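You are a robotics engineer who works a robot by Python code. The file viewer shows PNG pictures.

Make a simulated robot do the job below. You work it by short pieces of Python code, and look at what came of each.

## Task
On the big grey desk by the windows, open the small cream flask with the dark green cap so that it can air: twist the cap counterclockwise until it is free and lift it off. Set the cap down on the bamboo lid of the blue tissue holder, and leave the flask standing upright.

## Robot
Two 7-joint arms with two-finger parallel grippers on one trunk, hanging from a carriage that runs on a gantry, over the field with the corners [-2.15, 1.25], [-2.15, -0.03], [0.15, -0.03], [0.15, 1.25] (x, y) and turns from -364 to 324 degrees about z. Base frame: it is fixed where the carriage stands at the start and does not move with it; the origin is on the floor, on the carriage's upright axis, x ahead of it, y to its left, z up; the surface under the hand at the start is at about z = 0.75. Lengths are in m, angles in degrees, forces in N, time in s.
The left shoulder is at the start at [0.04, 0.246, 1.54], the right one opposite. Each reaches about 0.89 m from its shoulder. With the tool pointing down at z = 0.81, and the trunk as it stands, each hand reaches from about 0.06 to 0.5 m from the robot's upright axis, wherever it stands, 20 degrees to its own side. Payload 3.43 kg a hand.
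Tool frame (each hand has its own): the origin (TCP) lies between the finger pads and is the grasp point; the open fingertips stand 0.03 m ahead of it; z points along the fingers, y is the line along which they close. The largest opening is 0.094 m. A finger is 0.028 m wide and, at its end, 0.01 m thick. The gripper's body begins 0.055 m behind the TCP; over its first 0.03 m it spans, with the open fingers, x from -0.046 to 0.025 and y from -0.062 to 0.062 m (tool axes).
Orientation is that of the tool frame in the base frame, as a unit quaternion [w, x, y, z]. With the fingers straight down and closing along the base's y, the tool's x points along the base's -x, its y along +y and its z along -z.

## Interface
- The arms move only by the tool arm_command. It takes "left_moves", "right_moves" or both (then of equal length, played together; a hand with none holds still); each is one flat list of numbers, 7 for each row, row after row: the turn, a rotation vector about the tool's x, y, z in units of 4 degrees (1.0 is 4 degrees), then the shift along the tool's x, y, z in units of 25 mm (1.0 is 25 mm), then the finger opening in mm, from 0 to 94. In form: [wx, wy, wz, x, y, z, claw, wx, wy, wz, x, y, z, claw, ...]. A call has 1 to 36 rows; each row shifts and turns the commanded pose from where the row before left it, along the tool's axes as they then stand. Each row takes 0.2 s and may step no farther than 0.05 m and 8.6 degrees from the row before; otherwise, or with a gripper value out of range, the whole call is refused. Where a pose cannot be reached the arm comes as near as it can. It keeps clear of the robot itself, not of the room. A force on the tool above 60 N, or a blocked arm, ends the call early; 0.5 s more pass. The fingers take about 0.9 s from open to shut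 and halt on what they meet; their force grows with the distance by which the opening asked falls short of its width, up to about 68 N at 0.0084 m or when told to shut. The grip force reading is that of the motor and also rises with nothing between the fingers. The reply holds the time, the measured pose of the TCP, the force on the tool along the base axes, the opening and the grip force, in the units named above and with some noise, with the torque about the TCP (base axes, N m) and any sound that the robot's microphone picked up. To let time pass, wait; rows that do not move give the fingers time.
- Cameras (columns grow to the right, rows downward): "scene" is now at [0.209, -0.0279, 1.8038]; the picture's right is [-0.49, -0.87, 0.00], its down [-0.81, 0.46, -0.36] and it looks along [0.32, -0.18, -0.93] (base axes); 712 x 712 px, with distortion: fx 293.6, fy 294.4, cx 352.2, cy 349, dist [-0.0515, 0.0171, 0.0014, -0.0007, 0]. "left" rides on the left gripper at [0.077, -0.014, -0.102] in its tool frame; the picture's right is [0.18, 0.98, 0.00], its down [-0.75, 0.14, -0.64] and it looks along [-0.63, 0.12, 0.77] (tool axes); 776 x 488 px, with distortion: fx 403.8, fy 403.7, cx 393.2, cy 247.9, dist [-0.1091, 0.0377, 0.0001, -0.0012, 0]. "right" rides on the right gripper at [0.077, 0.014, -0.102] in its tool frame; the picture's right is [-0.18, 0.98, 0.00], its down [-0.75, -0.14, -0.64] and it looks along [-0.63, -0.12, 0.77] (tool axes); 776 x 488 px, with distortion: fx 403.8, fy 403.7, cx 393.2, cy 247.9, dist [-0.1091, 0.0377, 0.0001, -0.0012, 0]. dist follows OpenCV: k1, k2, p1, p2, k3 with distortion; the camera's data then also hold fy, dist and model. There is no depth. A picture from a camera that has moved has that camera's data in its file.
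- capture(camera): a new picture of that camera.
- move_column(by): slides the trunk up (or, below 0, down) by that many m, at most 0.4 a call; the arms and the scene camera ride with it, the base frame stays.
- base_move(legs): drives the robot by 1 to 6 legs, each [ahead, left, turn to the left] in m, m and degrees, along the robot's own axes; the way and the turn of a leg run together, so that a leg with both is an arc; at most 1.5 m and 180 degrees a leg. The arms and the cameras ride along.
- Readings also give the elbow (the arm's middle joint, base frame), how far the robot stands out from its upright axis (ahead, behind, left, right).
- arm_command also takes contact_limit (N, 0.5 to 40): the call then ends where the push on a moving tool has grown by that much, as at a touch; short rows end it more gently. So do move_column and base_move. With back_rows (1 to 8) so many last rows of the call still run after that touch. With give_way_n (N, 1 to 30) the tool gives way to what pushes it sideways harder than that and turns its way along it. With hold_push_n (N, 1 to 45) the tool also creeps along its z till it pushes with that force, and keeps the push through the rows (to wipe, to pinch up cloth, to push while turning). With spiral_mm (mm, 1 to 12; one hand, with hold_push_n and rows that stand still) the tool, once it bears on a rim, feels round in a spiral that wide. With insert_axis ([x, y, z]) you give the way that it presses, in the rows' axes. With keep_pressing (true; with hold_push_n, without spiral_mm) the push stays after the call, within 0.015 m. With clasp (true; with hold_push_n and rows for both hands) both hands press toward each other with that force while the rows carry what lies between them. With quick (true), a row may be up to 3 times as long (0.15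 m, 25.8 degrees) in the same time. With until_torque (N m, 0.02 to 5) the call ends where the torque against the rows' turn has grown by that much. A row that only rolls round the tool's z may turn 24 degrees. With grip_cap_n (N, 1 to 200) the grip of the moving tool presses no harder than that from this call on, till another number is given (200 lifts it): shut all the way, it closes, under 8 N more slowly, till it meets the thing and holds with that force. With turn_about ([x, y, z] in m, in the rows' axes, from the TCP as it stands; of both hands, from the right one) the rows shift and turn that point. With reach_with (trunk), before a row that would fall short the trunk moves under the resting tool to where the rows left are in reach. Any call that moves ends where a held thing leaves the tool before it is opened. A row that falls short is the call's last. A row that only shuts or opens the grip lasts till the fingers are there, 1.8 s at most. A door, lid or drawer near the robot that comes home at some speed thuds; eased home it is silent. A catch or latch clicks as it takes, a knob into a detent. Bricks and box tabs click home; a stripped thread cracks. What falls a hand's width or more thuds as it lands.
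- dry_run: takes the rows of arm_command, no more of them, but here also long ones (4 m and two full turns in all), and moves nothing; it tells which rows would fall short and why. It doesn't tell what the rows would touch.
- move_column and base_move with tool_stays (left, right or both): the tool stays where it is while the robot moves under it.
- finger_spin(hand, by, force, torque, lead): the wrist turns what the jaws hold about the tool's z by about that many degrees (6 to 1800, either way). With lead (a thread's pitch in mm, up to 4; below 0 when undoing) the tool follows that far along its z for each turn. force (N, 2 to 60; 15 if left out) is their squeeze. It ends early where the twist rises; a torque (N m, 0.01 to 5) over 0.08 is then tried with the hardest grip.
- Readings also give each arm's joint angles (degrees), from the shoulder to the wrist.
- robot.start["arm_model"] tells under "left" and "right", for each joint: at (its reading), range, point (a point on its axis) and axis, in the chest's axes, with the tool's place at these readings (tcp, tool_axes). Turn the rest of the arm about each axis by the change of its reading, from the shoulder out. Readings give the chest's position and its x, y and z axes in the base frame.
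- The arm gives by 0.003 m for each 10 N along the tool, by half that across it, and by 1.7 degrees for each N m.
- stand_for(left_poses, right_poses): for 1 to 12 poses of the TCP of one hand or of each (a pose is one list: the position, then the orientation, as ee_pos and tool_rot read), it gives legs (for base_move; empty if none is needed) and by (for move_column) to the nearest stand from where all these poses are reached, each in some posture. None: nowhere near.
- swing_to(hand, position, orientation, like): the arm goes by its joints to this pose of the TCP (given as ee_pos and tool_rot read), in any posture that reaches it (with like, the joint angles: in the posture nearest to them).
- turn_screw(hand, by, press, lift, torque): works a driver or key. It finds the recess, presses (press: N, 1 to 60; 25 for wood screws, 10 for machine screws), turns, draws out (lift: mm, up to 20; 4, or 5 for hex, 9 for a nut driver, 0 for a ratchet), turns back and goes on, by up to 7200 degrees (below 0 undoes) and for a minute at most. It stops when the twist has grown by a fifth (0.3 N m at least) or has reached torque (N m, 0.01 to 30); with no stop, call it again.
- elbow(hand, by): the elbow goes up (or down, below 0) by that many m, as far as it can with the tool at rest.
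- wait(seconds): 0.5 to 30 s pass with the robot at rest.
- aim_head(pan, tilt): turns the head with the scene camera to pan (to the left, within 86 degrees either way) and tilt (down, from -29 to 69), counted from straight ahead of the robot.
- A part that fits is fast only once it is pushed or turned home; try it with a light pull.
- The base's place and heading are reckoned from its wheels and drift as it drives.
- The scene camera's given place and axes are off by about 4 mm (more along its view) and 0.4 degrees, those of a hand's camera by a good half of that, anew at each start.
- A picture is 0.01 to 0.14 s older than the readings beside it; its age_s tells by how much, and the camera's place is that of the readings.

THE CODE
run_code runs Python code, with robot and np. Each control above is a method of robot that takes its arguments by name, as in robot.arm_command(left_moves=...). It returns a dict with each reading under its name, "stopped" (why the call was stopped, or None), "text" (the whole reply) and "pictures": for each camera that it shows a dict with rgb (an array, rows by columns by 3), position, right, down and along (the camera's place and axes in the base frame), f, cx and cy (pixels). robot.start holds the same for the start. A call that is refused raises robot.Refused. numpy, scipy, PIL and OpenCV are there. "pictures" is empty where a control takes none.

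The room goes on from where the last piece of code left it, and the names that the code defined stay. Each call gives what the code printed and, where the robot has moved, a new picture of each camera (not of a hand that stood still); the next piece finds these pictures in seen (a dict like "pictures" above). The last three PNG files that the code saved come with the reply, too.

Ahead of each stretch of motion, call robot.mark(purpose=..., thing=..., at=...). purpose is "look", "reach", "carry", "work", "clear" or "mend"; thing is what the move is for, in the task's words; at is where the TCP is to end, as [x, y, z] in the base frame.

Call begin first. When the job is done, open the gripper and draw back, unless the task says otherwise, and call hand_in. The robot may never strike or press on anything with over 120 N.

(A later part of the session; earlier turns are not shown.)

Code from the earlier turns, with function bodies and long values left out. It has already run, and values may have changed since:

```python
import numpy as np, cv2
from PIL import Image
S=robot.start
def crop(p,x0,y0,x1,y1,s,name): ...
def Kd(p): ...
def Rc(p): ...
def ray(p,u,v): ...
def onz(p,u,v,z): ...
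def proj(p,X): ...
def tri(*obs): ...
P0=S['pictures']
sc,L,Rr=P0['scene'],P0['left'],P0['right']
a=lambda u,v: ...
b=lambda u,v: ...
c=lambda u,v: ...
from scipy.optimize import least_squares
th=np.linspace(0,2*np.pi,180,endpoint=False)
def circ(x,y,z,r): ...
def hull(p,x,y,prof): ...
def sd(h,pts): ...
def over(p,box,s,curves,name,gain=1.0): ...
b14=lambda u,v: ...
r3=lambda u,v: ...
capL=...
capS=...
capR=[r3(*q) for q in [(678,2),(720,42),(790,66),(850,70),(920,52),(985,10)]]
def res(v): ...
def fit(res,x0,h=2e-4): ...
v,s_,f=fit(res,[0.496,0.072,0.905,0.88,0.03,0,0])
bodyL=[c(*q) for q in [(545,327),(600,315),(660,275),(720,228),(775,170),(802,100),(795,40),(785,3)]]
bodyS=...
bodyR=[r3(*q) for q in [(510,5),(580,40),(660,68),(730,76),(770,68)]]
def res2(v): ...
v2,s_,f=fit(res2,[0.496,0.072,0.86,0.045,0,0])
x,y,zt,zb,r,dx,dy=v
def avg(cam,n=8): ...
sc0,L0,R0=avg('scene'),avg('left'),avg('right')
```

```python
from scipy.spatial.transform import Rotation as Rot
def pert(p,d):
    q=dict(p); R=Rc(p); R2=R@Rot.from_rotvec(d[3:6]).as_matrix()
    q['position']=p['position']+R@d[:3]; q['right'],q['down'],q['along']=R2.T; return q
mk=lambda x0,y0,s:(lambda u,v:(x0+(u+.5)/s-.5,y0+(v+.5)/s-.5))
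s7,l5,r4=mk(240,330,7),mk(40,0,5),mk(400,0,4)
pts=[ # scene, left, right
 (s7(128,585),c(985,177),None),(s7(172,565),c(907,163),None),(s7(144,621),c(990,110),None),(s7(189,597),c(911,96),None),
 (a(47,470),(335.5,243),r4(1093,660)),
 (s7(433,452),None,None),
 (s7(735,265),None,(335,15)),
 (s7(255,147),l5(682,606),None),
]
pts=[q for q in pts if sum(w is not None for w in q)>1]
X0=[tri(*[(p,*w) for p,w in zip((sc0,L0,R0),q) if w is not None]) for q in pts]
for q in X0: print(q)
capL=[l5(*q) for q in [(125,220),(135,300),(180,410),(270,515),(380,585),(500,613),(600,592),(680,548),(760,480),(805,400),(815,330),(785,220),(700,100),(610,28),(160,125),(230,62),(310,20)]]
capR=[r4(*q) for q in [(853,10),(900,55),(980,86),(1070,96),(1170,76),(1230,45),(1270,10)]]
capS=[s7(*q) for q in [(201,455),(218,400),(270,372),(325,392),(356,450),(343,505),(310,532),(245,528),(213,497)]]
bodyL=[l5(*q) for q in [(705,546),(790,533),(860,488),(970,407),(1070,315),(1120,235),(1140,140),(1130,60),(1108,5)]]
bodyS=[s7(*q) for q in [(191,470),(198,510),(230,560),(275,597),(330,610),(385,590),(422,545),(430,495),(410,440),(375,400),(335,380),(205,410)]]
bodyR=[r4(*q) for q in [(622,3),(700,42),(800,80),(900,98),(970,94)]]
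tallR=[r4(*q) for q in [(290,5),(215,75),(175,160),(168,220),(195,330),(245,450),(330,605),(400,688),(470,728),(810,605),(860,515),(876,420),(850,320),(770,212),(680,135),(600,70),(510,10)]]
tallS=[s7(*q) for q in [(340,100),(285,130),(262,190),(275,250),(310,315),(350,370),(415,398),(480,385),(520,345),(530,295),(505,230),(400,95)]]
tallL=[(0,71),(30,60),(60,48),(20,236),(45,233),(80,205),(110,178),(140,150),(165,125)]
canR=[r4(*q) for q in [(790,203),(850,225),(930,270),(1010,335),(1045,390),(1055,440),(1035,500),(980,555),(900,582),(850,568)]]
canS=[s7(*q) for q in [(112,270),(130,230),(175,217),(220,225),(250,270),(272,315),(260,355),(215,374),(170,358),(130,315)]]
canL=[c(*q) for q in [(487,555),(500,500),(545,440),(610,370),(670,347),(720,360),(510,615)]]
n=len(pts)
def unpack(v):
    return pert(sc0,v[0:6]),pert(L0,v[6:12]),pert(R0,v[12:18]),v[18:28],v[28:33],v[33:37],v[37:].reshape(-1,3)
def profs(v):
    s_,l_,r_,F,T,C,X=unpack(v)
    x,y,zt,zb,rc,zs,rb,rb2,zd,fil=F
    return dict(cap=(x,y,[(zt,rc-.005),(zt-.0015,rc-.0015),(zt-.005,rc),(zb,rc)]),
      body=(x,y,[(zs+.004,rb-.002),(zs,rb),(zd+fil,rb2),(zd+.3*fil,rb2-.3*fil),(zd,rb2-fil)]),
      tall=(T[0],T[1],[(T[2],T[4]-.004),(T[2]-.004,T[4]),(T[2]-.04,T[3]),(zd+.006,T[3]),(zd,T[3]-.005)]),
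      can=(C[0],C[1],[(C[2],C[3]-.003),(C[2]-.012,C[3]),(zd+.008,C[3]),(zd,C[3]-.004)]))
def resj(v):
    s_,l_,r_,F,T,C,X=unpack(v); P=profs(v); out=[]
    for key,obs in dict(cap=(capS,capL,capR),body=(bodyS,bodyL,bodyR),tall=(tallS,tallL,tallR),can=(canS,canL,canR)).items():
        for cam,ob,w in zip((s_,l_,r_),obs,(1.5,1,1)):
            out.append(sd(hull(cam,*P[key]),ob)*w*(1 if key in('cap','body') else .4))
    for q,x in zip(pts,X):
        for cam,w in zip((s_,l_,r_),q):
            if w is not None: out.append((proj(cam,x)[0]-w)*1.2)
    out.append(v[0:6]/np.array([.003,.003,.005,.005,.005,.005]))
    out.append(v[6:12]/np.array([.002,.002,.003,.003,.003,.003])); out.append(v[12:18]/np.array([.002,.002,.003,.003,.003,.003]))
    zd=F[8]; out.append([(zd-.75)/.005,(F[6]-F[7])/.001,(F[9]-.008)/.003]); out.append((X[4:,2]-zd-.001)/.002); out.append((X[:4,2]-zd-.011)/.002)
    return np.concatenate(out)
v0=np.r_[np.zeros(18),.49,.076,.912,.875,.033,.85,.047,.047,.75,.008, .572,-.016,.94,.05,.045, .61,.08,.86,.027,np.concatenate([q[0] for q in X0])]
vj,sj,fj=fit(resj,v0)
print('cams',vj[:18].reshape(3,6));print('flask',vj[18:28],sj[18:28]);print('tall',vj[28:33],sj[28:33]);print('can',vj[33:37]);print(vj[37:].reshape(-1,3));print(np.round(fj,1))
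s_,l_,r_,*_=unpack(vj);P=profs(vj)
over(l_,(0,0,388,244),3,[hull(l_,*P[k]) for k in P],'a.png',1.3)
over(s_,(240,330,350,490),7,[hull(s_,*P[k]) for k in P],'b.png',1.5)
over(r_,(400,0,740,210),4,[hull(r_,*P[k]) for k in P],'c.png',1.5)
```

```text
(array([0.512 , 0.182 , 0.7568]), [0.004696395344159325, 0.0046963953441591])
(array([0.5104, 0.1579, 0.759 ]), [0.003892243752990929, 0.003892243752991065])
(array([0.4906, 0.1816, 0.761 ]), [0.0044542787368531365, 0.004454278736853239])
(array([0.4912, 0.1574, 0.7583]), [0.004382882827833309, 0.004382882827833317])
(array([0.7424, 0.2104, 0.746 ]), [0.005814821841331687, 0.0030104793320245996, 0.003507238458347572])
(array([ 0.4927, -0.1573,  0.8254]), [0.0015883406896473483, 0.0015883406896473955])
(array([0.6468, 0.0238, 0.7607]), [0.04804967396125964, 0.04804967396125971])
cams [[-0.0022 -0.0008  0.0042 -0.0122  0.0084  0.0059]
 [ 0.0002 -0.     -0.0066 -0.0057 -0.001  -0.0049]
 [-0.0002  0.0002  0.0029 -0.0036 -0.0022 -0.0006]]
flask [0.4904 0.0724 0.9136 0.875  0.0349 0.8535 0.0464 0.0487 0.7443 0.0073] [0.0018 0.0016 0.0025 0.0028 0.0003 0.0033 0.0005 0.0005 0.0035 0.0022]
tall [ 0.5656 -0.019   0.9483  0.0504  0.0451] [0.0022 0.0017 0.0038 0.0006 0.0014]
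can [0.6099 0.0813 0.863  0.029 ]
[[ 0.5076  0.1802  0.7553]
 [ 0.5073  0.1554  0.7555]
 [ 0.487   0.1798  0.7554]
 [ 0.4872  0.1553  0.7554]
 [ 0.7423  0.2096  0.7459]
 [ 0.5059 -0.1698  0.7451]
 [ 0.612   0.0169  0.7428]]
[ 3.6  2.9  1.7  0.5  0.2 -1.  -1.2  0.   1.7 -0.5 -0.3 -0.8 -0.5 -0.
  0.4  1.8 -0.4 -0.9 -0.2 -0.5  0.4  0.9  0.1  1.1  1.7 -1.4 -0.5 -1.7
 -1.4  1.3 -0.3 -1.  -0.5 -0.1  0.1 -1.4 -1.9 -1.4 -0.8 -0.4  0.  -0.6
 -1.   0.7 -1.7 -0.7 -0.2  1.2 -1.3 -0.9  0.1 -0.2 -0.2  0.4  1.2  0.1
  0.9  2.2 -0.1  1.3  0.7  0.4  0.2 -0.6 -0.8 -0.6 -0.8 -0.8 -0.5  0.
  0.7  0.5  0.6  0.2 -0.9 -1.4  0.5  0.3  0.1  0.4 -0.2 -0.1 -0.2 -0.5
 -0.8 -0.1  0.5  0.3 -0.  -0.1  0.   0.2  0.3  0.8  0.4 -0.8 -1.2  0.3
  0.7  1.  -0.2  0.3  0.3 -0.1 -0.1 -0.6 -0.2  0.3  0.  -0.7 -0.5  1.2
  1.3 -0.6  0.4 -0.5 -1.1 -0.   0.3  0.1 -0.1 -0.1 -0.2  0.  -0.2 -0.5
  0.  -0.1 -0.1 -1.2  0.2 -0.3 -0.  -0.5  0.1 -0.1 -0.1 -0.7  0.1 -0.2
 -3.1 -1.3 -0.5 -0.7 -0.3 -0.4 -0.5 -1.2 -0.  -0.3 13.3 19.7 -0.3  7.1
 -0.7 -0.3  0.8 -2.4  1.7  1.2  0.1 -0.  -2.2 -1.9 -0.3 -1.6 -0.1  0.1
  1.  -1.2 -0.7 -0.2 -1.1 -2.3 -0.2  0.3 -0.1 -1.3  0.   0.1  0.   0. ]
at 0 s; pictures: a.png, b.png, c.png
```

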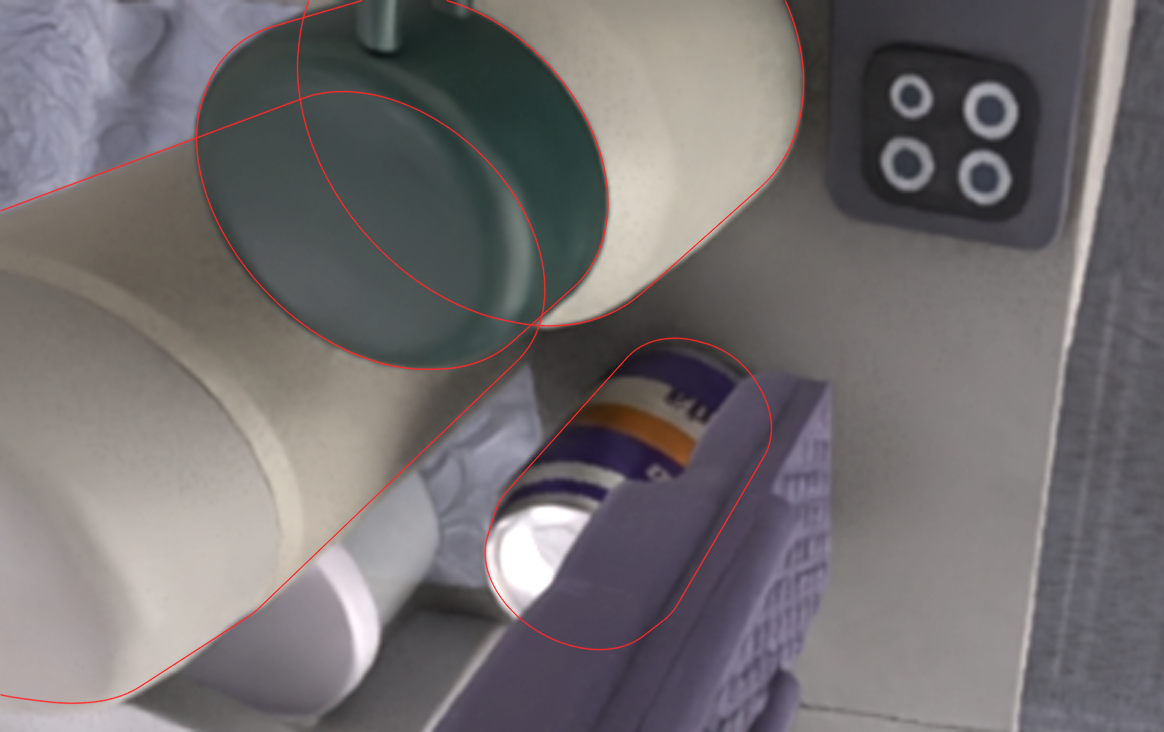

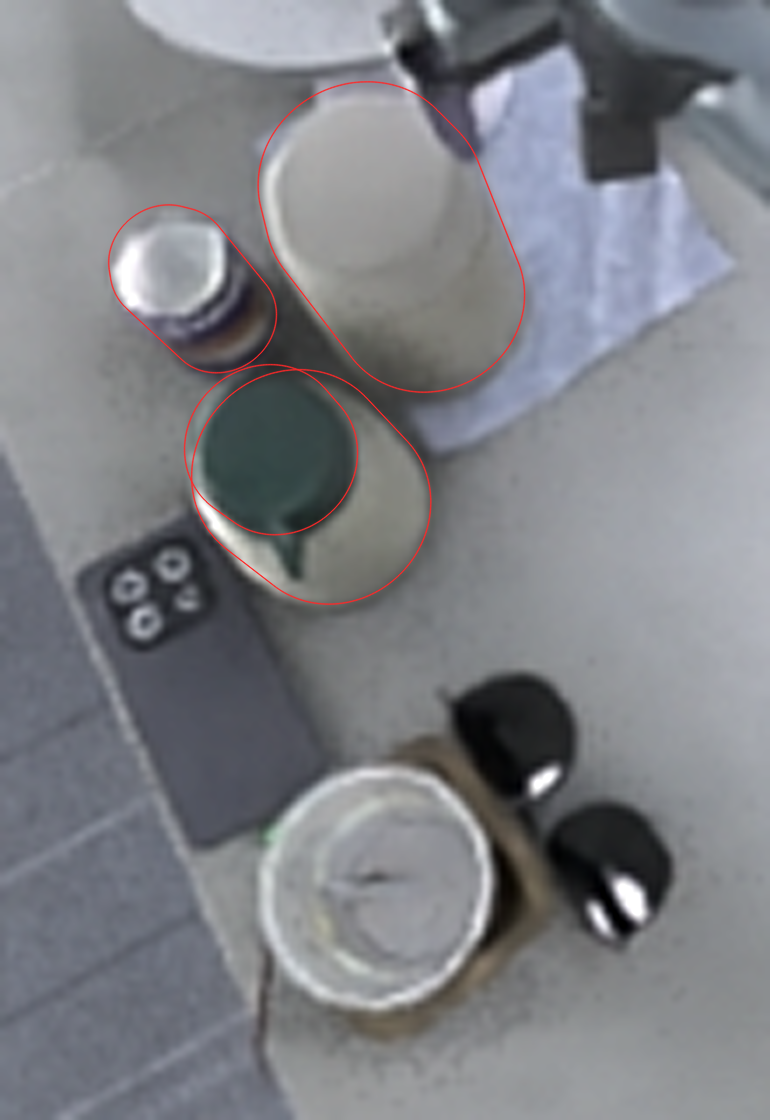

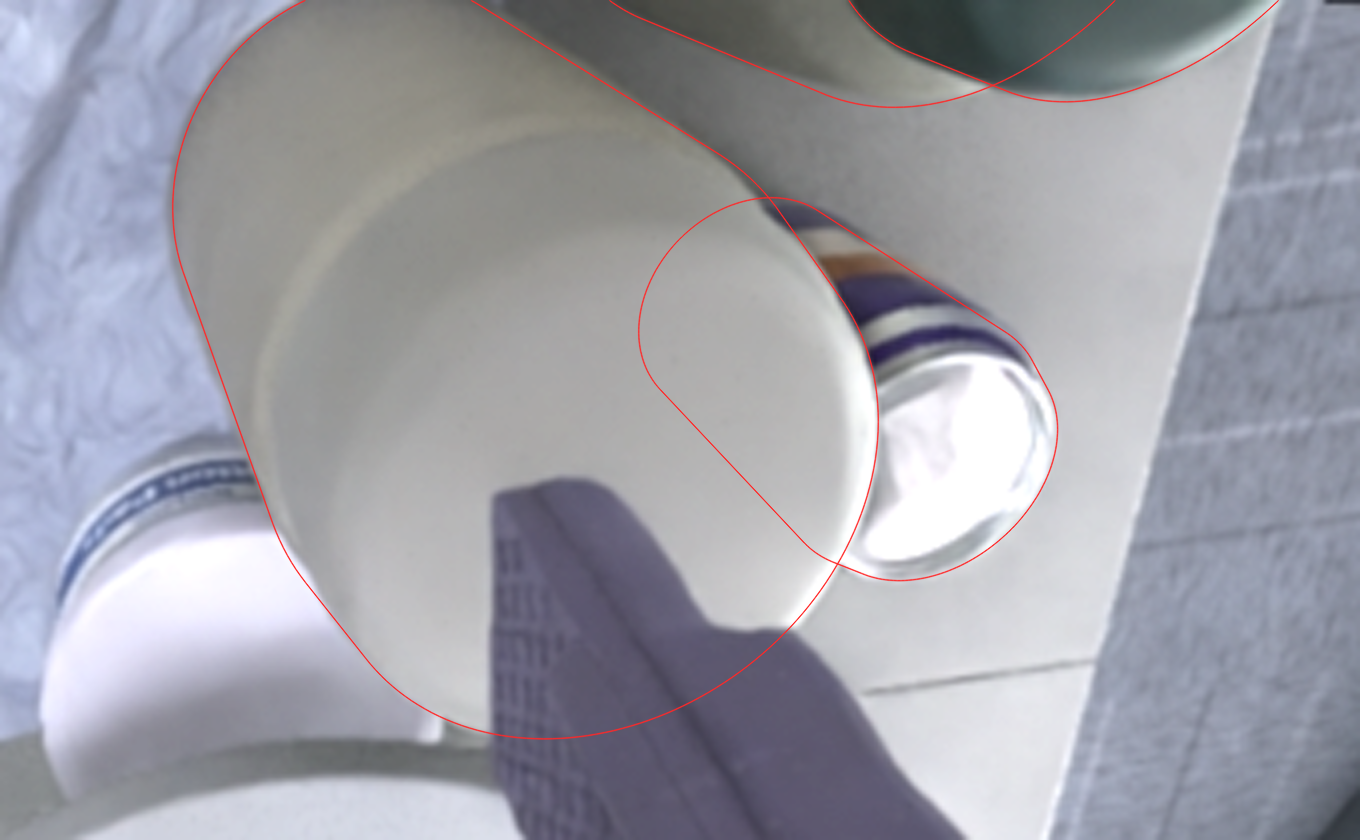

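```python
pts=pts[:6];X0=X0[:6]
v0=np.r_[np.zeros(18),vj[18:37],vj[37:37+18]]
vj,sj,fj=fit(resj,v0)
print('cams',vj[:18].reshape(3,6));print('flask',vj[18:28],sj[18:28]);print('tall',vj[28:33],sj[28:33]);print('can',vj[33:37]);print(vj[37:].reshape(-1,3));print(np.round(fj,1))
s_,l_,r_,*_=unpack(vj);P=profs(vj)
over(l_,(40,0,300,160),5,[hull(l_,*P[k]) for k in P],'a.png',1.3)
over(s_,(240,330,350,490),7,[hull(s_,*P[k]) for k in P],'b.png',1.5)
for z in(.75,.8,.85,.88):print(z,onz(s_,*s7(377,885),z),np.linalg.norm(onz(s_,*s7(262,885),z)-onz(s_,*s7(493,885),z)),onz(s_,*s7(405,885),z))
print('loop',[onz(s_,*s7(297,578),z) for z in(.89,.9)])
```

```text
cams [[ 0.0002  0.0021 -0.0008 -0.0043  0.0034 -0.0022]
 [-0.0007  0.0009 -0.0032 -0.0008 -0.0023 -0.0001]
 [ 0.0005 -0.0001  0.0032 -0.0032 -0.0006 -0.0018]]
flask [0.4904 0.0733 0.9132 0.8751 0.0346 0.8537 0.046  0.0482 0.7481 0.005 ] [0.0018 0.0016 0.0025 0.0027 0.0003 0.0033 0.0005 0.0006 0.0035 0.0022]
tall [ 0.5648 -0.0183  0.948   0.0501  0.0453] [0.0021 0.0017 0.0038 0.0006 0.0014]
can [0.6095 0.0821 0.8622 0.0296]
[[ 0.5065  0.1804  0.7591]
 [ 0.5063  0.156   0.7593]
 [ 0.4864  0.1801  0.7592]
 [ 0.4864  0.156   0.7591]
 [ 0.739   0.2087  0.7489]
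 [ 0.5058 -0.1681  0.7491]]
[ 2.7  1.4  0.4  0.1  0.6 -0.1 -0.2  0.4  1.6 -0.5 -0.2 -0.6 -0.3  0.1
  0.5  1.9 -0.3 -0.7 -0.2 -0.5  0.3  0.8 -0.1  1.1  1.6 -1.5 -0.7 -1.7
 -1.3  1.4 -0.3 -1.1 -0.6 -1.1 -0.4 -1.3 -1.5 -0.5  0.2  0.3  0.1 -1.3
 -1.6 -0.3 -3.1 -0.2  0.2  1.5 -0.9 -0.4  0.2 -0.5 -0.7 -0.2  1.   0.1
  0.8  2.3  0.1  0.4 -0.2 -0.2 -0.2 -0.7 -0.8 -0.1 -0.1 -0.3 -0.2  0.1
  0.2  0.5  0.5  0.1 -0.2 -1.   0.6  0.3  0.2  0.5 -0.4 -0.2 -0.3 -0.5
 -0.8 -0.1  0.5  0.4 -0.1 -0.3 -0.1  0.2  0.5  0.6  0.4 -0.9 -1.2 -0.2
 -0.   0.6 -0.   0.4  0.8  0.5  0.3 -0.5 -0.1  0.3 -0.  -0.8 -0.6  0.6
  0.7 -0.4  0.3 -0.3 -0.9  0.2  0.4  0.1 -0.2 -0.1 -0.1  0.3  0.3  0.2
  0.   0.1  0.3 -0.4  0.1 -0.   0.3  0.   0.1  0.   0.1  0.1  0.   0.
 -1.1 -0.3 -0.3  0.5 -0.2 -0.7 -0.1  0.4 -0.1  0.1  0.1  0.7 -0.2 -0.9
  0.7 -0.4 -0.4  0.4 -1.1 -0.3 -0.8 -0.   0.3 -0.   1.1 -1.1 -0.2 -0.6
 -0.4 -2.2 -1.  -0.1  0.   0.   0.1  0.1  0. ]
0.75 [0.3178 0.1344 0.75  ] 0.11220459883730848 [0.3112 0.1226 0.75  ]
0.8 [0.3125 0.1268 0.8   ] 0.10688043340234141 [0.3062 0.1155 0.8   ]
0.85 [0.3073 0.1191 0.85  ] 0.10155626796737438 [0.3013 0.1084 0.85  ]
0.88 [0.3041 0.1145 0.88  ] 0.09836176870639415 [0.2983 0.1041 0.88  ]
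loop [array([0.4359, 0.0882, 0.89  ]), array([0.4334, 0.0869, 0.9   ])]
at 0 s; pictures: a.png, b.png
```

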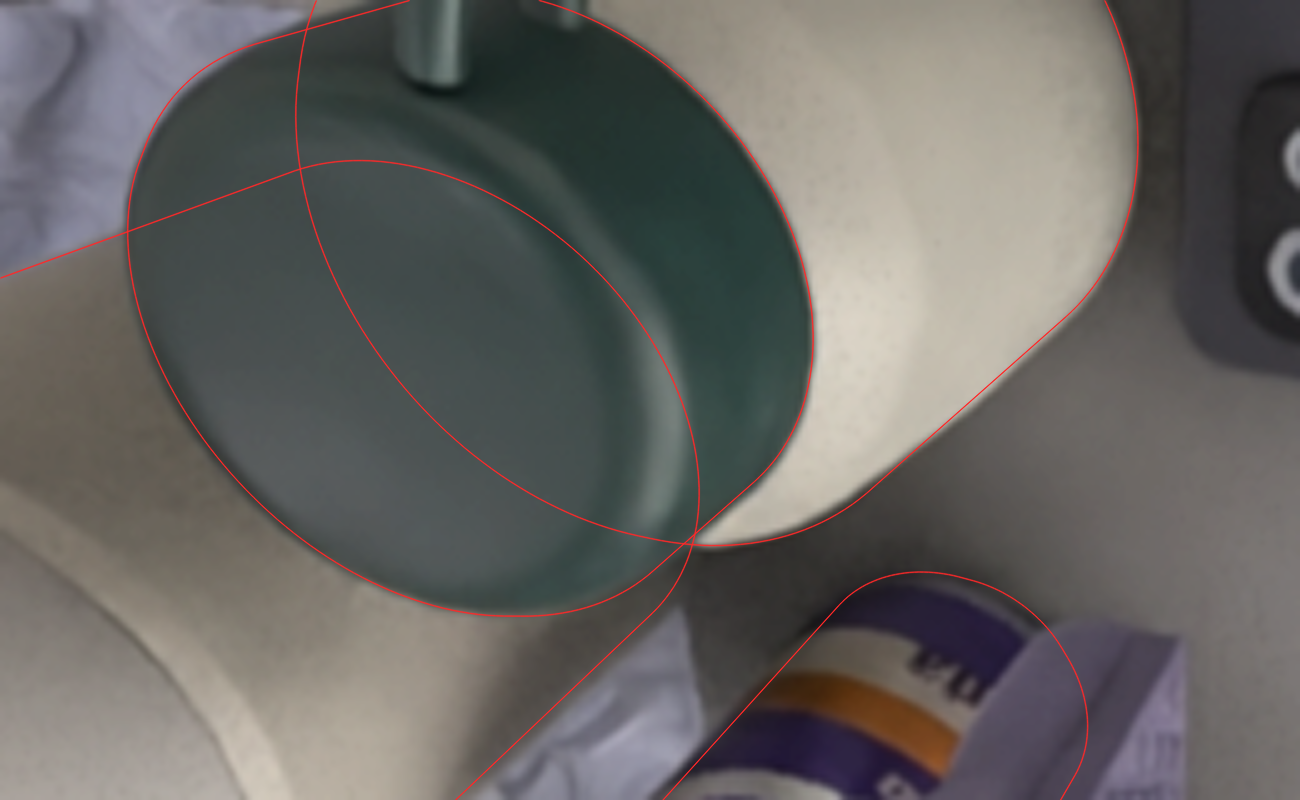

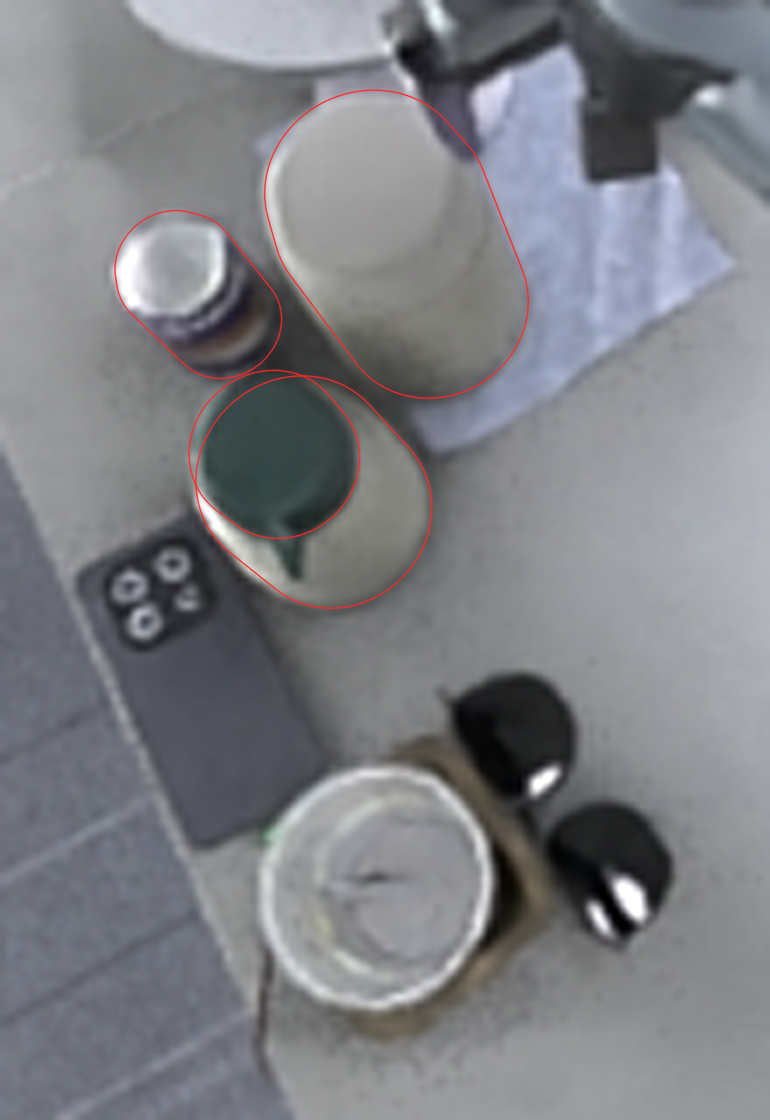

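```python
AM=S['arm_model']
def q2R(q): return Rot.from_quat([q[1],q[2],q[3],q[0]]).as_matrix()
def R2q(R): q=Rot.from_matrix(R).as_quat(); return [q[3],q[0],q[1],q[2]]
def fk(hand,q,chest=(0,0,1.5402)):
    m=AM[hand]; R=np.eye(3); t=np.zeros(3); P=[]
    for a0,p,ax,qi in zip(m['at'],m['point'],m['axis'],q):
        p=np.array(p);ax=np.array(ax)/np.linalg.norm(ax)
        P.append(R@p+t+chest)
        Ri=Rot.from_rotvec(ax*np.radians(qi-a0)).as_matrix()
        t=t+R@(p-Ri@p); R=R@Ri
    return R@np.array(m['tcp'])+t+chest, R@np.array(m['tool_axes']).T, np.array(P)
def ik(hand,pos,R,q0,chest=(0,0,1.5402),w=1e-4):
    rg=np.array(AM[hand]['range']);q0=np.clip(np.array(q0,float),rg[:,0]+1,rg[:,1]-1)
    def f(q):
        p,Rq,_=fk(hand,q,chest); return np.r_[(p-pos)*10,Rot.from_matrix(Rq@R.T).as_rotvec(),(q-q0)*w]
    o=least_squares(f,q0,bounds=(rg[:,0],rg[:,1])); return o.x,np.linalg.norm(o.fun[:6])
def Rside(az,tilt):
    az,t=np.radians([az,tilt]); z=np.array([-np.cos(az)*np.cos(t),-np.sin(az)*np.cos(t),-np.sin(t)])
    x=np.array([0,0,1.])-z*z[2]; x/=np.linalg.norm(x); return np.c_[x,np.cross(z,x),z]
def Rdown(yaw): return Rot.from_euler('z',yaw,degrees=True).as_matrix()@np.diag([-1.,1,-1])
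F=np.array([0.4904,0.0733])
for az in (110,120):
  for dz in (0,-.1,-.15,-.2,-.25,-.3):
    R=Rside(az,5); p=np.r_[F,.825]-R[:,2]*.02
    q,e=ik('left',p,R,[20,20,0,70,-40,0,0],(0,0,1.54+dz)); print(az,dz,np.round(q),round(e,4),fk('left',q,(0,0,1.54+dz))[2][3])
R=Rside(110,5); p=np.r_[F,.825]-R[:,2]*.02
r=robot.stand_for(left_poses=[list(p)+R2q(R),list(p-R[:,2]*.12)+R2q(R)],right_poses=[[*F,.905]+R2q(Rdown(0)),[*F,.98]+R2q(Rdown(0))]); print(r['text'])
```

```text
110 0 [  28.    5.  -75.   10.   -0.   49. -152.] 0.4557 [0.2056 0.2436 1.2428]
110 -0.1 [  31.    7.  -76.   10.    0.   71. -148.] 0.0211 [0.222  0.2577 1.1528]
110 -0.15 [  31.   26.  -84.   47.   15.   53. -134.] 0.0001 [0.2053 0.3655 1.1177]
110 -0.2 [  29.   35.  -75.   65.    1.   45. -143.] 0.0001 [0.1902 0.414  1.085 ]
110 -0.25 [  25.   40.  -64.   77.  -10.   38. -147.] 0.0001 [0.1706 0.4406 1.0433]
110 -0.3 [  21.   43.  -54.   87.  -18.   32. -148.] 0.0001 [0.1534 0.4567 0.998 ]
120 0 [  25.    3.  -65.   10.    0.   48. -156.] 0.3837 [0.1959 0.2385 1.2377]
120 -0.1 [  25.   14.  -77.   28.   21.   56. -133.] 0.0002 [0.1861 0.3003 1.1376]
120 -0.15 [  23.   28.  -74.   56.   13.   43. -139.] 0.0001 [0.1719 0.3791 1.106 ]
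120 -0.2 [  20.   35.  -65.   71.    3.   35. -146.] 0.0001 [0.152  0.4168 1.0678]
120 -0.25 [  16.   39.  -56.   83.   -5.   29. -148.] 0.0001 [0.1328 0.4391 1.0256]
120 -0.3 [  12.   42.  -48.   93.  -11.   22. -148.] 0.0001 [0.1176 0.4534 0.9816]
legs: []
by: -0.4
at 0 s; pictures: scene
```

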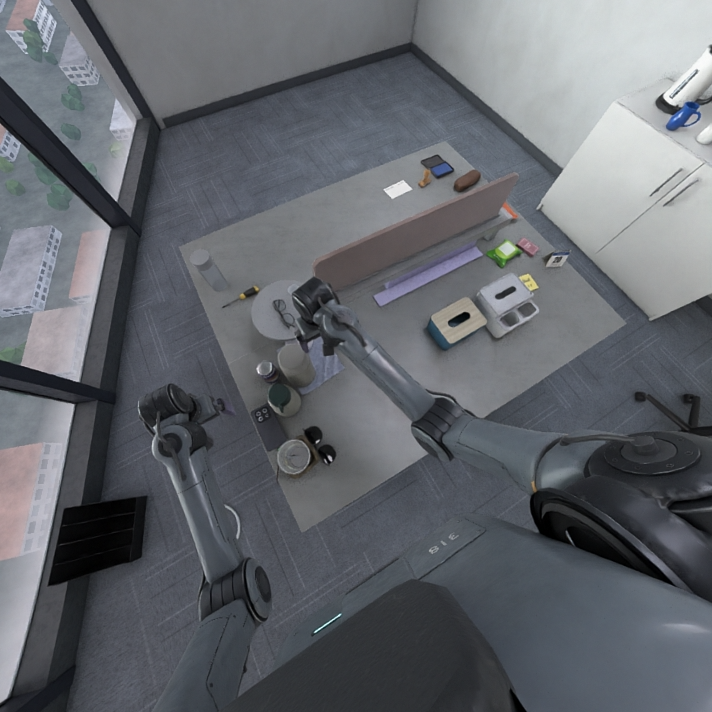

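```python
for dz in (-.15,-.2):
  ch=(0,0,1.54+dz)
  for sgn in(-1,1):
    q=np.array(S['right_joint angles'])
    for yaw in range(0,sgn*281,sgn*20):
        q,e=ik('right',np.r_[F,.905],Rdown(yaw),q,ch)
        if abs(yaw)>=100 or yaw==0: print(dz,yaw,np.round(q),round(e,4),fk('right',q,ch)[2][3])
        if e>.05:break
```

```text
-0.15 0 [ 24. -16. -33.  64.   8. -93.  29.] 0.0 [ 0.194  -0.1339  1.1081]
-0.15 -100 [ 27. -23. -35.  54.  54. -89.  87.] 0.0 [ 0.2027 -0.0971  1.131 ]
-0.15 -120 [ 27. -23. -35.  54.  54. -89. 107.] 0.0 [ 0.2027 -0.0971  1.131 ]
-0.15 -140 [ 27. -23. -35.  54.  54. -89. 127.] 0.0 [ 0.2027 -0.0971  1.131 ]
-0.15 -160 [ 27. -23. -35.  54.  54. -89. 147.] 0.0 [ 0.2027 -0.0971  1.131 ]
-0.15 -180 [ 27. -23. -35.  54.  54. -89. 167.] 0.0 [ 0.2027 -0.0971  1.131 ]
-0.15 -200 [ 26. -23. -36.  57.  65. -87. 172.] 0.1414 [ 0.1947 -0.0968  1.1263]
-0.15 0 [ 24. -16. -33.  64.   8. -93.  29.] 0.0 [ 0.194  -0.1339  1.1081]
-0.15 100 [ 28. -16. -25.  59. -40. -91. -31.] 0.0 [ 0.2169 -0.1406  1.1192]
-0.15 120 [ 30. -16. -25.  56. -49. -90. -42.] 0.0 [ 0.2273 -0.1413  1.1261]
-0.15 140 [ 33. -16. -25.  53. -58. -88. -53.] 0.0 [ 0.24   -0.1426  1.135 ]
-0.15 160 [ 36. -15. -28.  49. -65. -84. -64.] 0.0 [ 0.2539 -0.1446  1.1457]
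-0.15 180 [ 40. -14. -31.  46. -70. -80. -77.] 0.0 [ 0.2672 -0.147   1.157 ]
-0.15 200 [ 43. -14. -36.  43. -74. -74. -92.] 0.0 [ 0.2784 -0.1492  1.1675]
-0.15 220 [  45.  -13.  -41.   42.  -76.  -69. -107.] 0.0 [ 0.2873 -0.1508  1.1767]
-0.15 240 [  47.  -12.  -46.   41.  -77.  -64. -124.] 0.0 [ 0.2946 -0.1521  1.1849]
-0.15 260 [  49.  -12.  -50.   40.  -78.  -59. -140.] 0.0 [ 0.3007 -0.153   1.1923]
-0.15 280 [  51.  -12.  -55.   40.  -78.  -55. -158.] 0.0 [ 0.306  -0.1536  1.1991]
-0.2 0 [  25.  -16.  -34.   72.    7. -101.   30.] 0.0 [ 0.1972 -0.1361  1.0591]
-0.2 -100 [  30.  -18.  -44.   64.   53. -101.   93.] 0.0 [ 0.2171 -0.1233  1.0768]
-0.2 -120 [  31.  -19.  -45.   61.   62. -101.  105.] 0.0 [ 0.2225 -0.1161  1.084 ]
-0.2 -140 [  33.  -20.  -45.   57.   71. -101.  117.] 0.0 [ 0.2276 -0.1069  1.0927]
-0.2 -160 [  35.  -23.  -44.   52.   79. -100.  129.] 0.0 [ 0.2318 -0.0953  1.103 ]
-0.2 -180 [  35.  -23.  -44.   52.   80. -100.  148.] 0.0 [ 0.2322 -0.0938  1.1042]
-0.2 -200 [  35.  -23.  -44.   52.   80. -100.  168.] 0.0 [ 0.2322 -0.0938  1.1042]
-0.2 -220 [ 32. -23. -38.  56.  84. -98. 172.] 0.1792 [ 0.2229 -0.0959  1.0956]
-0.2 0 [  25.  -16.  -34.   72.    7. -101.   30.] 0.0 [ 0.1972 -0.1361  1.0591]
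-0.2 100 [  26.  -19.  -21.   68.  -38. -101.  -35.] 0.0 [ 0.2043 -0.125   1.0679]
-0.2 120 [  27.  -20.  -18.   66.  -47. -101.  -48.] 0.0 [ 0.2099 -0.1218  1.0728]
-0.2 140 [  29.  -21.  -16.   63.  -56. -101.  -60.] 0.0 [ 0.2171 -0.1188  1.0789]
-0.2 160 [  31.  -21.  -14.   59.  -65. -101.  -72.] 0.0 [ 0.226  -0.1163  1.0864]
-0.2 180 [  33.  -22.  -12.   55.  -74. -101.  -84.] 0.0 [ 0.2368 -0.1149  1.0955]
-0.2 200 [ 36. -22. -12.  51. -82. -99. -95.] 0.0 [ 0.25   -0.1156  1.1064]
-0.2 220 [  37.  -21.  -13.   49.  -84.  -98. -113.] 0.0 [ 0.2546 -0.1165  1.1101]
-0.2 240 [  37.  -21.  -13.   49.  -84.  -98. -133.] 0.0 [ 0.2546 -0.1165  1.1101]
-0.2 260 [  37.  -21.  -13.   49.  -84.  -98. -153.] 0.0 [ 0.2546 -0.1165  1.1101]
-0.2 280 [  38.  -21.  -14.   49.  -84.  -98. -172.] 0.0081 [ 0.2557 -0.1172  1.1107]
at 0 s; pictures: none, as the robot has not moved
```

```python
state=dict(S)
def pose(h,st=None):
    st=st or state; return np.array(st[h+'_ee_pos'],float),q2R(st[h+'_tool_rot'])
def rows_from(p0,R0,path):
    out=[];p,R=p0,R0
    for pn,Rn,w in path:
        out+=list(np.degrees(Rot.from_matrix(R.T@Rn).as_rotvec())/4)+list(R.T@(pn-p)/.025)+[float(w)]
        p,R=pn,Rn
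    return [float(x) for x in out]
def ease(n,a=.2):
    t=(np.arange(n)+.5)/n; v=np.minimum(1,np.minimum(t,1-t)/a); return np.cumsum(v)/v.sum()
def slerp(R0,R1,s): return R0@Rot.from_rotvec(Rot.from_matrix(R0.T@R1).as_rotvec()*s).as_matrix()
def chk(rows):
    A=np.reshape(rows,(-1,7)); return len(A),np.linalg.norm(A[:,:3],axis=1).max()*4,np.linalg.norm(A[:,3:6],axis=1).max()*.025
def track(h,path,q,ch):
    for i,(p,R,w) in enumerate(path):
        q,e=ik(h,p,R,q,ch)
        if i%4==3 or e>.01 or i==len(path)-1: print(h,i,np.round(q),round(e,3),fk(h,q,ch)[2][3],fk(h,q,ch)[2][5])
    return q
DZ=0.16
RL=Rside(110,5); u=np.array([np.cos(np.radians(110)),np.sin(np.radians(110)),0])
pLpre=np.r_[F,.826]-RL[:,2]*.105
pl,Rl=pose('left');pr,Rr_=pose('right')
ss=ease(27,.15)
pathL=[(pl+(pLpre+[0,0,DZ]-pl)*s,slerp(Rl,RL,s),94) for s in ss]
pRpre=np.r_[F,.995]
pathR=[(pr+(pRpre+[0,0,DZ]-pr)*s,Rdown(-178*s),94-10*s) for s in ss]
rl,rr=rows_from(pl,Rl,pathL),rows_from(pr,Rr_,pathR)
print(chk(rl),chk(rr),pLpre)
track('left',pathL,S['left_joint angles'],(0,0,1.54));track('right',pathR,S['right_joint angles'],(0,0,1.54))
print(robot.dry_run(left_moves=rl,right_moves=rr)['text'])
```

```text
(27, np.float64(5.663783004972681), np.float64(0.003899603623463246)) (27, np.float64(7.75578267885962), np.float64(0.008745276393706982)) [0.4546 0.1716 0.8352]
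left 3 [   9.   -5.    5.   90.    4. -104.   -1.] 0.0 [0.1261 0.2202 1.2119] [0.486  0.2555 1.2354]
left 7 [  15.  -12.   19.   82.   10. -109.   -1.] 0.0 [0.1565 0.1848 1.2263] [0.5006 0.2943 1.2096]
left 11 [  22.  -16.   34.   74.   17. -112.   -1.] 0.0 [0.1853 0.168  1.2425] [0.4984 0.33   1.1702]
left 15 [  27.  -18.   50.   66.   24. -114.    0.] 0.0 [0.2095 0.1639 1.2568] [0.479  0.3554 1.1218]
left 19 [  32.  -18.   66.   59.   31. -115.    2.] 0.0 [0.2276 0.1676 1.2673] [0.4451 0.3648 1.0704]
left 23 [  36.  -17.   83.   53.   38. -114.    3.] 0.0 [0.239  0.1745 1.2736] [0.4029 0.3556 1.0238]
left 26 [  37.  -17.   88.   52.   40. -113.    4.] 0.0 [0.2413 0.1766 1.2747] [0.3899 0.3495 1.0117]
right 3 [  19.   -5.  -19.   84.    8. -104.   27.] 0.0 [ 0.1768 -0.209   1.2307] [ 0.5169 -0.0982  1.2857]
right 7 [  21.   -5.  -27.   83.   22. -105.   52.] 0.0 [ 0.188  -0.2052  1.2364] [ 0.5118 -0.0655  1.297 ]
right 11 [  25.   -5.  -36.   81.   36. -108.   77.] 0.0 [ 0.2039 -0.198   1.2458] [ 0.5068 -0.0328  1.3083]
right 15 [  29.   -7.  -43.   77.   49. -110.  102.] 0.0 [ 0.2226 -0.1858  1.2594] [ 0.5017 -0.0001  1.3196]
right 19 [  34.   -9.  -50.   72.   62. -113.  127.] 0.0 [ 0.2414 -0.1677  1.2772] [0.4967 0.0326 1.3309]
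right 23 [  38.  -13.  -55.   66.   69. -115.  154.] 0.0 [ 0.2532 -0.1448  1.295 ] [0.4918 0.0642 1.3419]
right 26 [  38.  -14.  -55.   65.   70. -115.  163.] 0.0 [ 0.2539 -0.1378  1.2987] [0.4904 0.0733 1.345 ]
left hand would fall short: row 5, 6, 7, 8, 9, 10, 11, 12, 13, 14, 15, 16, 17, 18, 19, 20, 21, 22, 23, 24 (row 5: the arm would meet the robot's body; short by 0.003 m and 5.0 degrees; another posture of the arm reaches the last pose; with reach_with the robot looks for a place from which the rows are in reach)
at 0 s; pictures: scene
```

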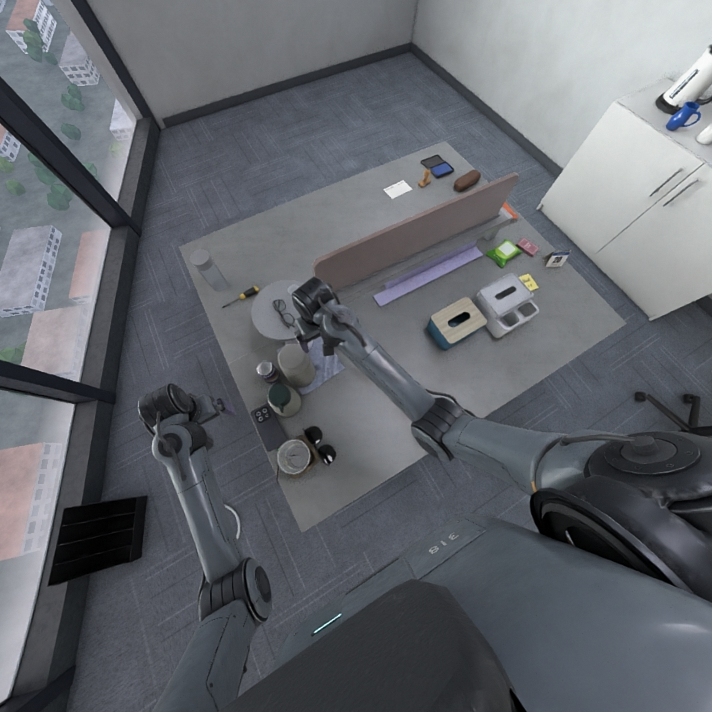

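```python
ch=(0,0,1.54)
pLpre=np.r_[F,.824]-RL[:,2]*.105
qL0=np.array(S['left_joint angles'])
qL1,e=ik('left',pLpre+[0,0,DZ],RL,[28,30,-70,55,5,55,-140],ch);print(qL1,e,fk('left',qL1)[2][3])
def mkpaths(n,qL1):
    ss=ease(n,.12)
    Rs=[fk('left',qL0+(qL1-qL0)*s)[1] for s in ss]; Rs[-1]=RL
    pathL=[(pl+(pLpre+[0,0,DZ]-pl)*s,R,94) for s,R in zip(ss,Rs)]
    pathR=[(pr+(pRpre+[0,0,DZ]-pr)*s,Rdown(-178*s),94-10*s) for s in ss]
    return pathL,pathR
pathL,pathR=mkpaths(30,qL1)
rl,rr=rows_from(pl,Rl,pathL),rows_from(pr,Rr_,pathR)
print(chk(rl),chk(rr),pLpre)
track('left',pathL,qL0,ch)
for p,R,w in pathL[::3]: print(p,R[:,2],p+R@[.077,-.014,-.102])
print(robot.dry_run(left_moves=rl,right_moves=rr)['text'])
```

```text
[  25.575    38.1111  -75.1843   57.5489    3.7744   55.9988 -142.4408] 6.021700224589724e-06 [0.1704 0.4315 1.2864]
(30, np.float64(9.71763518702401), np.float64(0.003433176573417691)) (30, np.float64(6.731092436974813), np.float64(0.007589854722642993)) [0.4546 0.1716 0.8332]
left 3 [  1.   4.  -6. 100.  -4. -89.  -7.] 0.0 [0.0748 0.2681 1.2023] [0.433  0.2227 1.2332]
left 7 [ -5.  24. -23. 105.  -4. -64. -17.] 0.0 [0.043  0.3716 1.2238] [0.3684 0.2137 1.1996]
left 11 [ -3.  38. -42. 104.  14. -39. -43.] 0.0 [0.0499 0.4386 1.2596] [0.3231 0.2282 1.1538]
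left 15 [  1.  44. -52.  97.  20. -14. -69.] 0.0 [0.062  0.4622 1.2781] [0.304  0.2595 1.1071]
left 19 [  7.  46. -61.  87.  19.  10. -92.] 0.0 [0.0882 0.4701 1.2885] [0.3119 0.297  1.0672]
left 23 [  17.   45.  -72.   74.   17.   32. -113.] 0.0 [0.128  0.4627 1.2928] [0.3424 0.3296 1.0362]
left 27 [  27.   39.  -82.   59.   16.   52. -130.] 0.0 [0.1723 0.4367 1.2911] [0.3832 0.3479 1.013 ]
left 29 [  28.   38.  -84.   57.   17.   55. -133.] 0.0 [0.1789 0.4304 1.29  ] [0.3899 0.3495 1.0097]
[0.4728 0.2377 1.052 ] [ 0.0127  0.0035 -0.9999] [0.3943 0.2248 1.153 ]
[0.4714 0.2324 1.0473] [ 0.2021  0.0512 -0.978 ] [0.3747 0.2379 1.1319]
[0.4693 0.2249 1.0406] [ 0.4536  0.0594 -0.8892] [0.3637 0.262  1.104 ]
[0.4672 0.2174 1.0339] [ 0.6552 -0.0048 -0.7555] [0.3704 0.2851 1.0845]
[0.4651 0.2098 1.0272] [ 0.7866 -0.1314 -0.6034] [0.3878 0.3003 1.0757]
[0.4631 0.2023 1.0205] [ 0.8375 -0.3012 -0.456 ] [0.4082 0.3045 1.0758]
[0.461  0.1948 1.0138] [ 0.8076 -0.4892 -0.3292] [0.4247 0.2987 1.0802]
[0.4589 0.1872 1.0071] [ 0.7059 -0.6701 -0.2294] [0.4342 0.287  1.0843]
[0.4569 0.1797 1.0004] [ 0.5484 -0.822  -0.1535] [0.4369 0.2747 1.0846]
[0.455  0.173  0.9944] [ 0.3782 -0.9205 -0.0982] [0.4357 0.2667 1.0803]
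every row is in reach
at 0 s; pictures: scene
```

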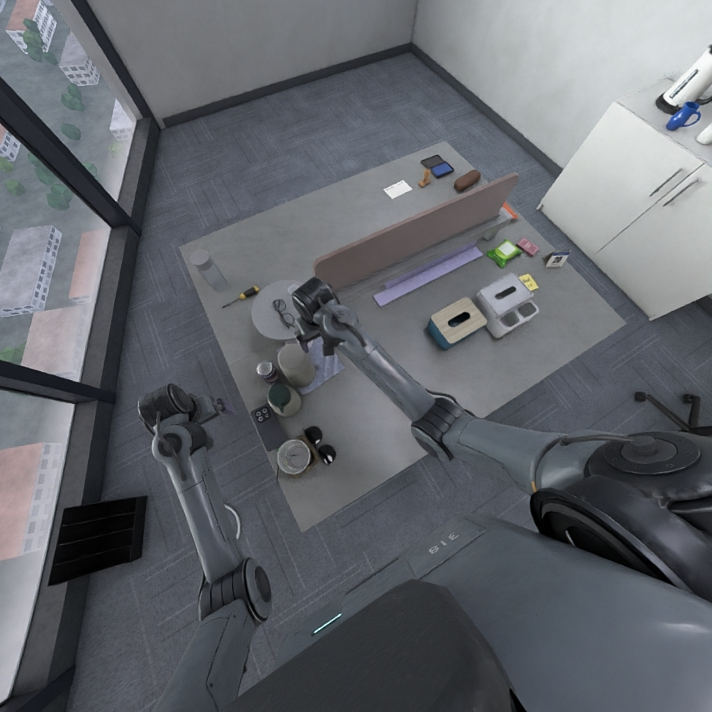

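```python
print('window foot',onz(sc0,112,400,0))
sg=np.linspace(0,1,400);Rg=[fk('left',qL0+(qL1-qL0)*s)[1] for s in sg]
arc=np.r_[0,np.cumsum([Rot.from_matrix(A.T@B).magnitude() for A,B in zip(Rg[:-1],Rg[1:])])];print(np.degrees(arc[-1]))
ss=ease(30,.12); sj_=np.interp(ss*arc[-1],arc,sg)
Rs=[fk('left',qL0+(qL1-qL0)*s)[1] for s in sj_]; Rs[-1]=RL
pathL=[(pl+(pLpre+[0,0,DZ]-pl)*s,R,94) for s,R in zip(ss,Rs)]
rl=rows_from(pl,Rl,pathL);print(chk(rl))
d=robot.dry_run(left_moves=rl,right_moves=rr)['text'];print(d)
def go(r):
    state.update({k:v for k,v in r.items() if k!='pictures'}); print(r['text']); return r
if 'every row' in d and chk(rl)[1]<8.6:
    robot.mark(purpose='reach',thing='small cream flask and its dark green cap',at=[float(x) for x in pLpre+[0,0,DZ]])
    r=go(robot.arm_command(left_moves=rl,right_moves=rr))
```

```text
window foot [1.2722 1.1178 0.    ]
236.68701494136977
(30, np.float64(8.95024178073145), np.float64(0.003433176573417691))
every row is in reach
at 0 s; pictures: scene
```

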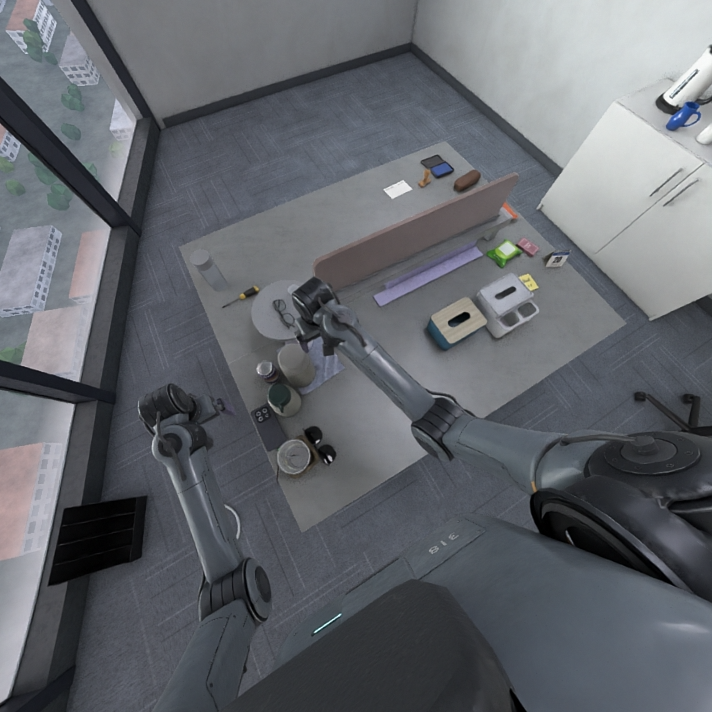

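```python
ss=ease(32,.12); sj_=np.interp(ss*arc[-1],arc,sg)
Rs=[fk('left',qL0+(qL1-qL0)*s)[1] for s in sj_]; Rs[-1]=RL
pathL=[(pl+(pLpre+[0,0,DZ]-pl)*s,R,94) for s,R in zip(ss,Rs)]
pathR=[(pr+(pRpre+[0,0,DZ]-pr)*s,Rdown(-178*s),94-10*s) for s in ss]
rl,rr=rows_from(pl,Rl,pathL),rows_from(pr,Rr_,pathR);print(chk(rl),chk(rr))
d=robot.dry_run(left_moves=rl,right_moves=rr)['text'];print(d)
if 'every row' in d and chk(rl)[1]<8.6:
    robot.mark(purpose='reach',thing='small cream flask and its dark green cap',at=[float(x) for x in pLpre+[0,0,DZ]])
    r=go(robot.arm_command(left_moves=rl,right_moves=rr))
    for h,path in(('left',pathL),('right',pathR)):
        p,R=pose(h);print(h,p-path[-1][0],np.degrees(Rot.from_matrix(R@path[-1][1].T).as_rotvec()))
```

```text
(32, np.float64(8.403000499562875), np.float64(0.0032232584791849726)) (32, np.float64(6.3195266272189645), np.float64(0.00712578076524273))
every row is in reach
t: 6.8
left_ee_pos: [0.4569, 0.1707, 0.9928]
left_tool_rot: [0.387, 0.604, -0.422, 0.554]
left_force: [0.5, 0.1, -0.6]
left_ft_torque: [0.02, 0.02, 0.02]
left_width: 0.094
left_grip_force: 0.1
left_joint angles: [29.1, 37.8, -86.4, 56.1, 20.7, 55.1, -129.4]
left_elbow: [0.18, 0.4269, 1.2915]
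right_ee_pos: [0.4899, 0.0741, 1.1535]
right_tool_rot: [0.0, 1.0, 0.018, 0.001]
right_force: [-0.6, -0.9, 0.0]
right_ft_torque: [0.04, 0.0, 0.01]
right_width: 0.0851
right_grip_force: 0.0
right_joint angles: [39.2, -14.6, -56.0, 63.8, 72.5, -115.7, 160.8]
right_elbow: [0.2542, -0.1382, 1.3023]
left joints allow a turn about the tool's z of: [100.0, -360.0]
right joints allow a turn about the tool's z of: [10.0, -80.0]
trunk travel left (down, up): [-0.693, 0.088]
robot x, y, heading: [-0.0016, 0.0034, 0.2]
stands out: [0.594, 0.094, 0.495, 0.316]
chest position: [-0.0001, 0.0006, 1.5403]
chest axes: [[1.0, 0.0, -0.0001], [0.0, 1.0, 0.0], [0.0001, 0.0, 1.0]]
head pan, tilt: [-29.6, 68.8]
left [ 0.0023 -0.0009 -0.0004] [-0.0473 -0.0222  0.1221]
right [-0.0005  0.0008 -0.0015] [ 0.002  -0.1146  0.0624]
at 7 s; pictures: scene, right, left
```

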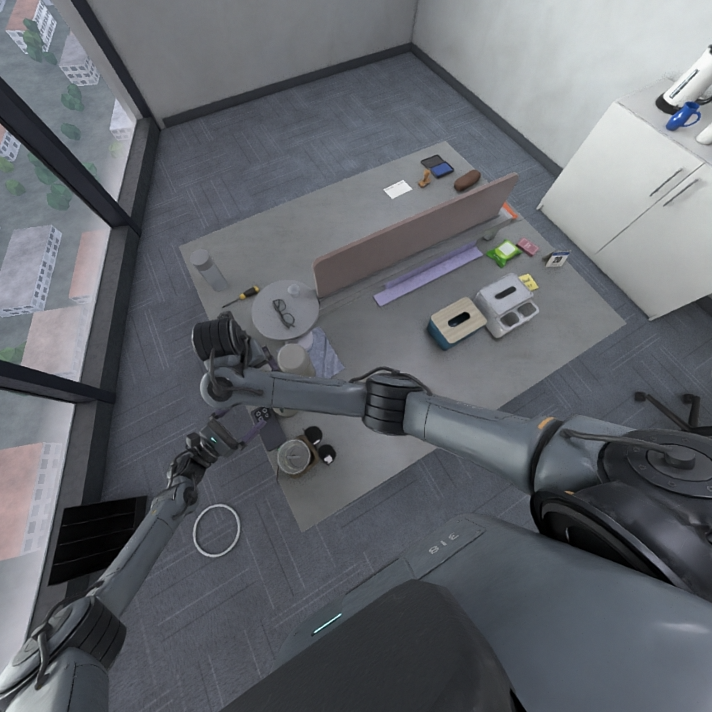

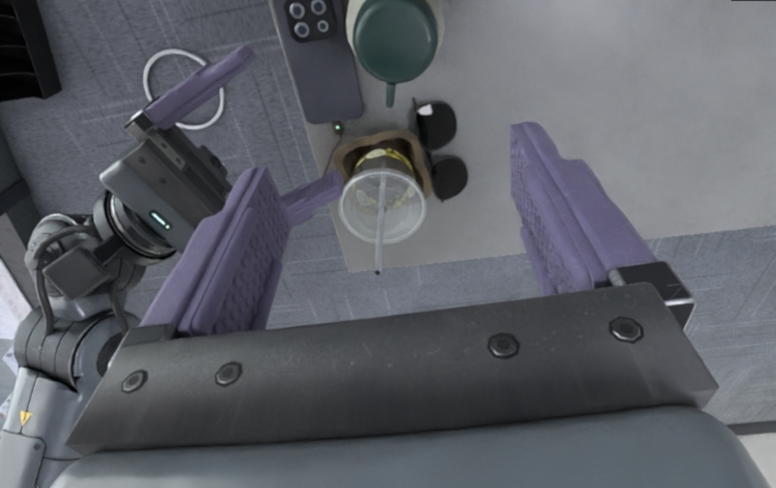

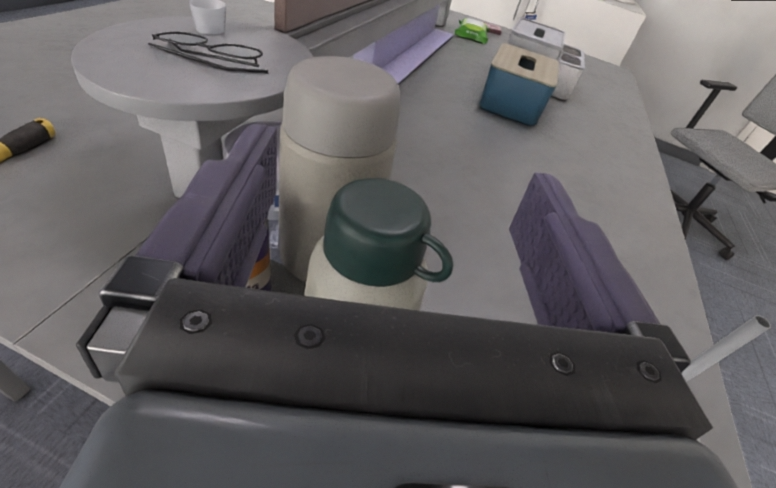

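```python
sc1,L1,R1=avg('scene'),avg('left'),avg('right')
print('straw tip',tri((L1,762,321),(R1,378,272)))
print('cup rim',tri((sc0,*s7(377,885)),(R1,383,206)))
over(L1,(260,150,480,330),5,[],'a.png',1.3)
over(R1,(270,0,490,130),6,[],'b.png',1.2)
over(L1,(460,10,600,135),7,[],'c.png',1.2)
```

```text
straw tip (array([0.3048, 0.1186, 0.975 ]), [0.0021217546405693467, 0.002121754640569339])
cup rim (array([0.3126, 0.1153, 0.8712]), [0.0009460343473728389, 0.0009460343473728564])
at 7 s; pictures: a.png, b.png, c.png
```

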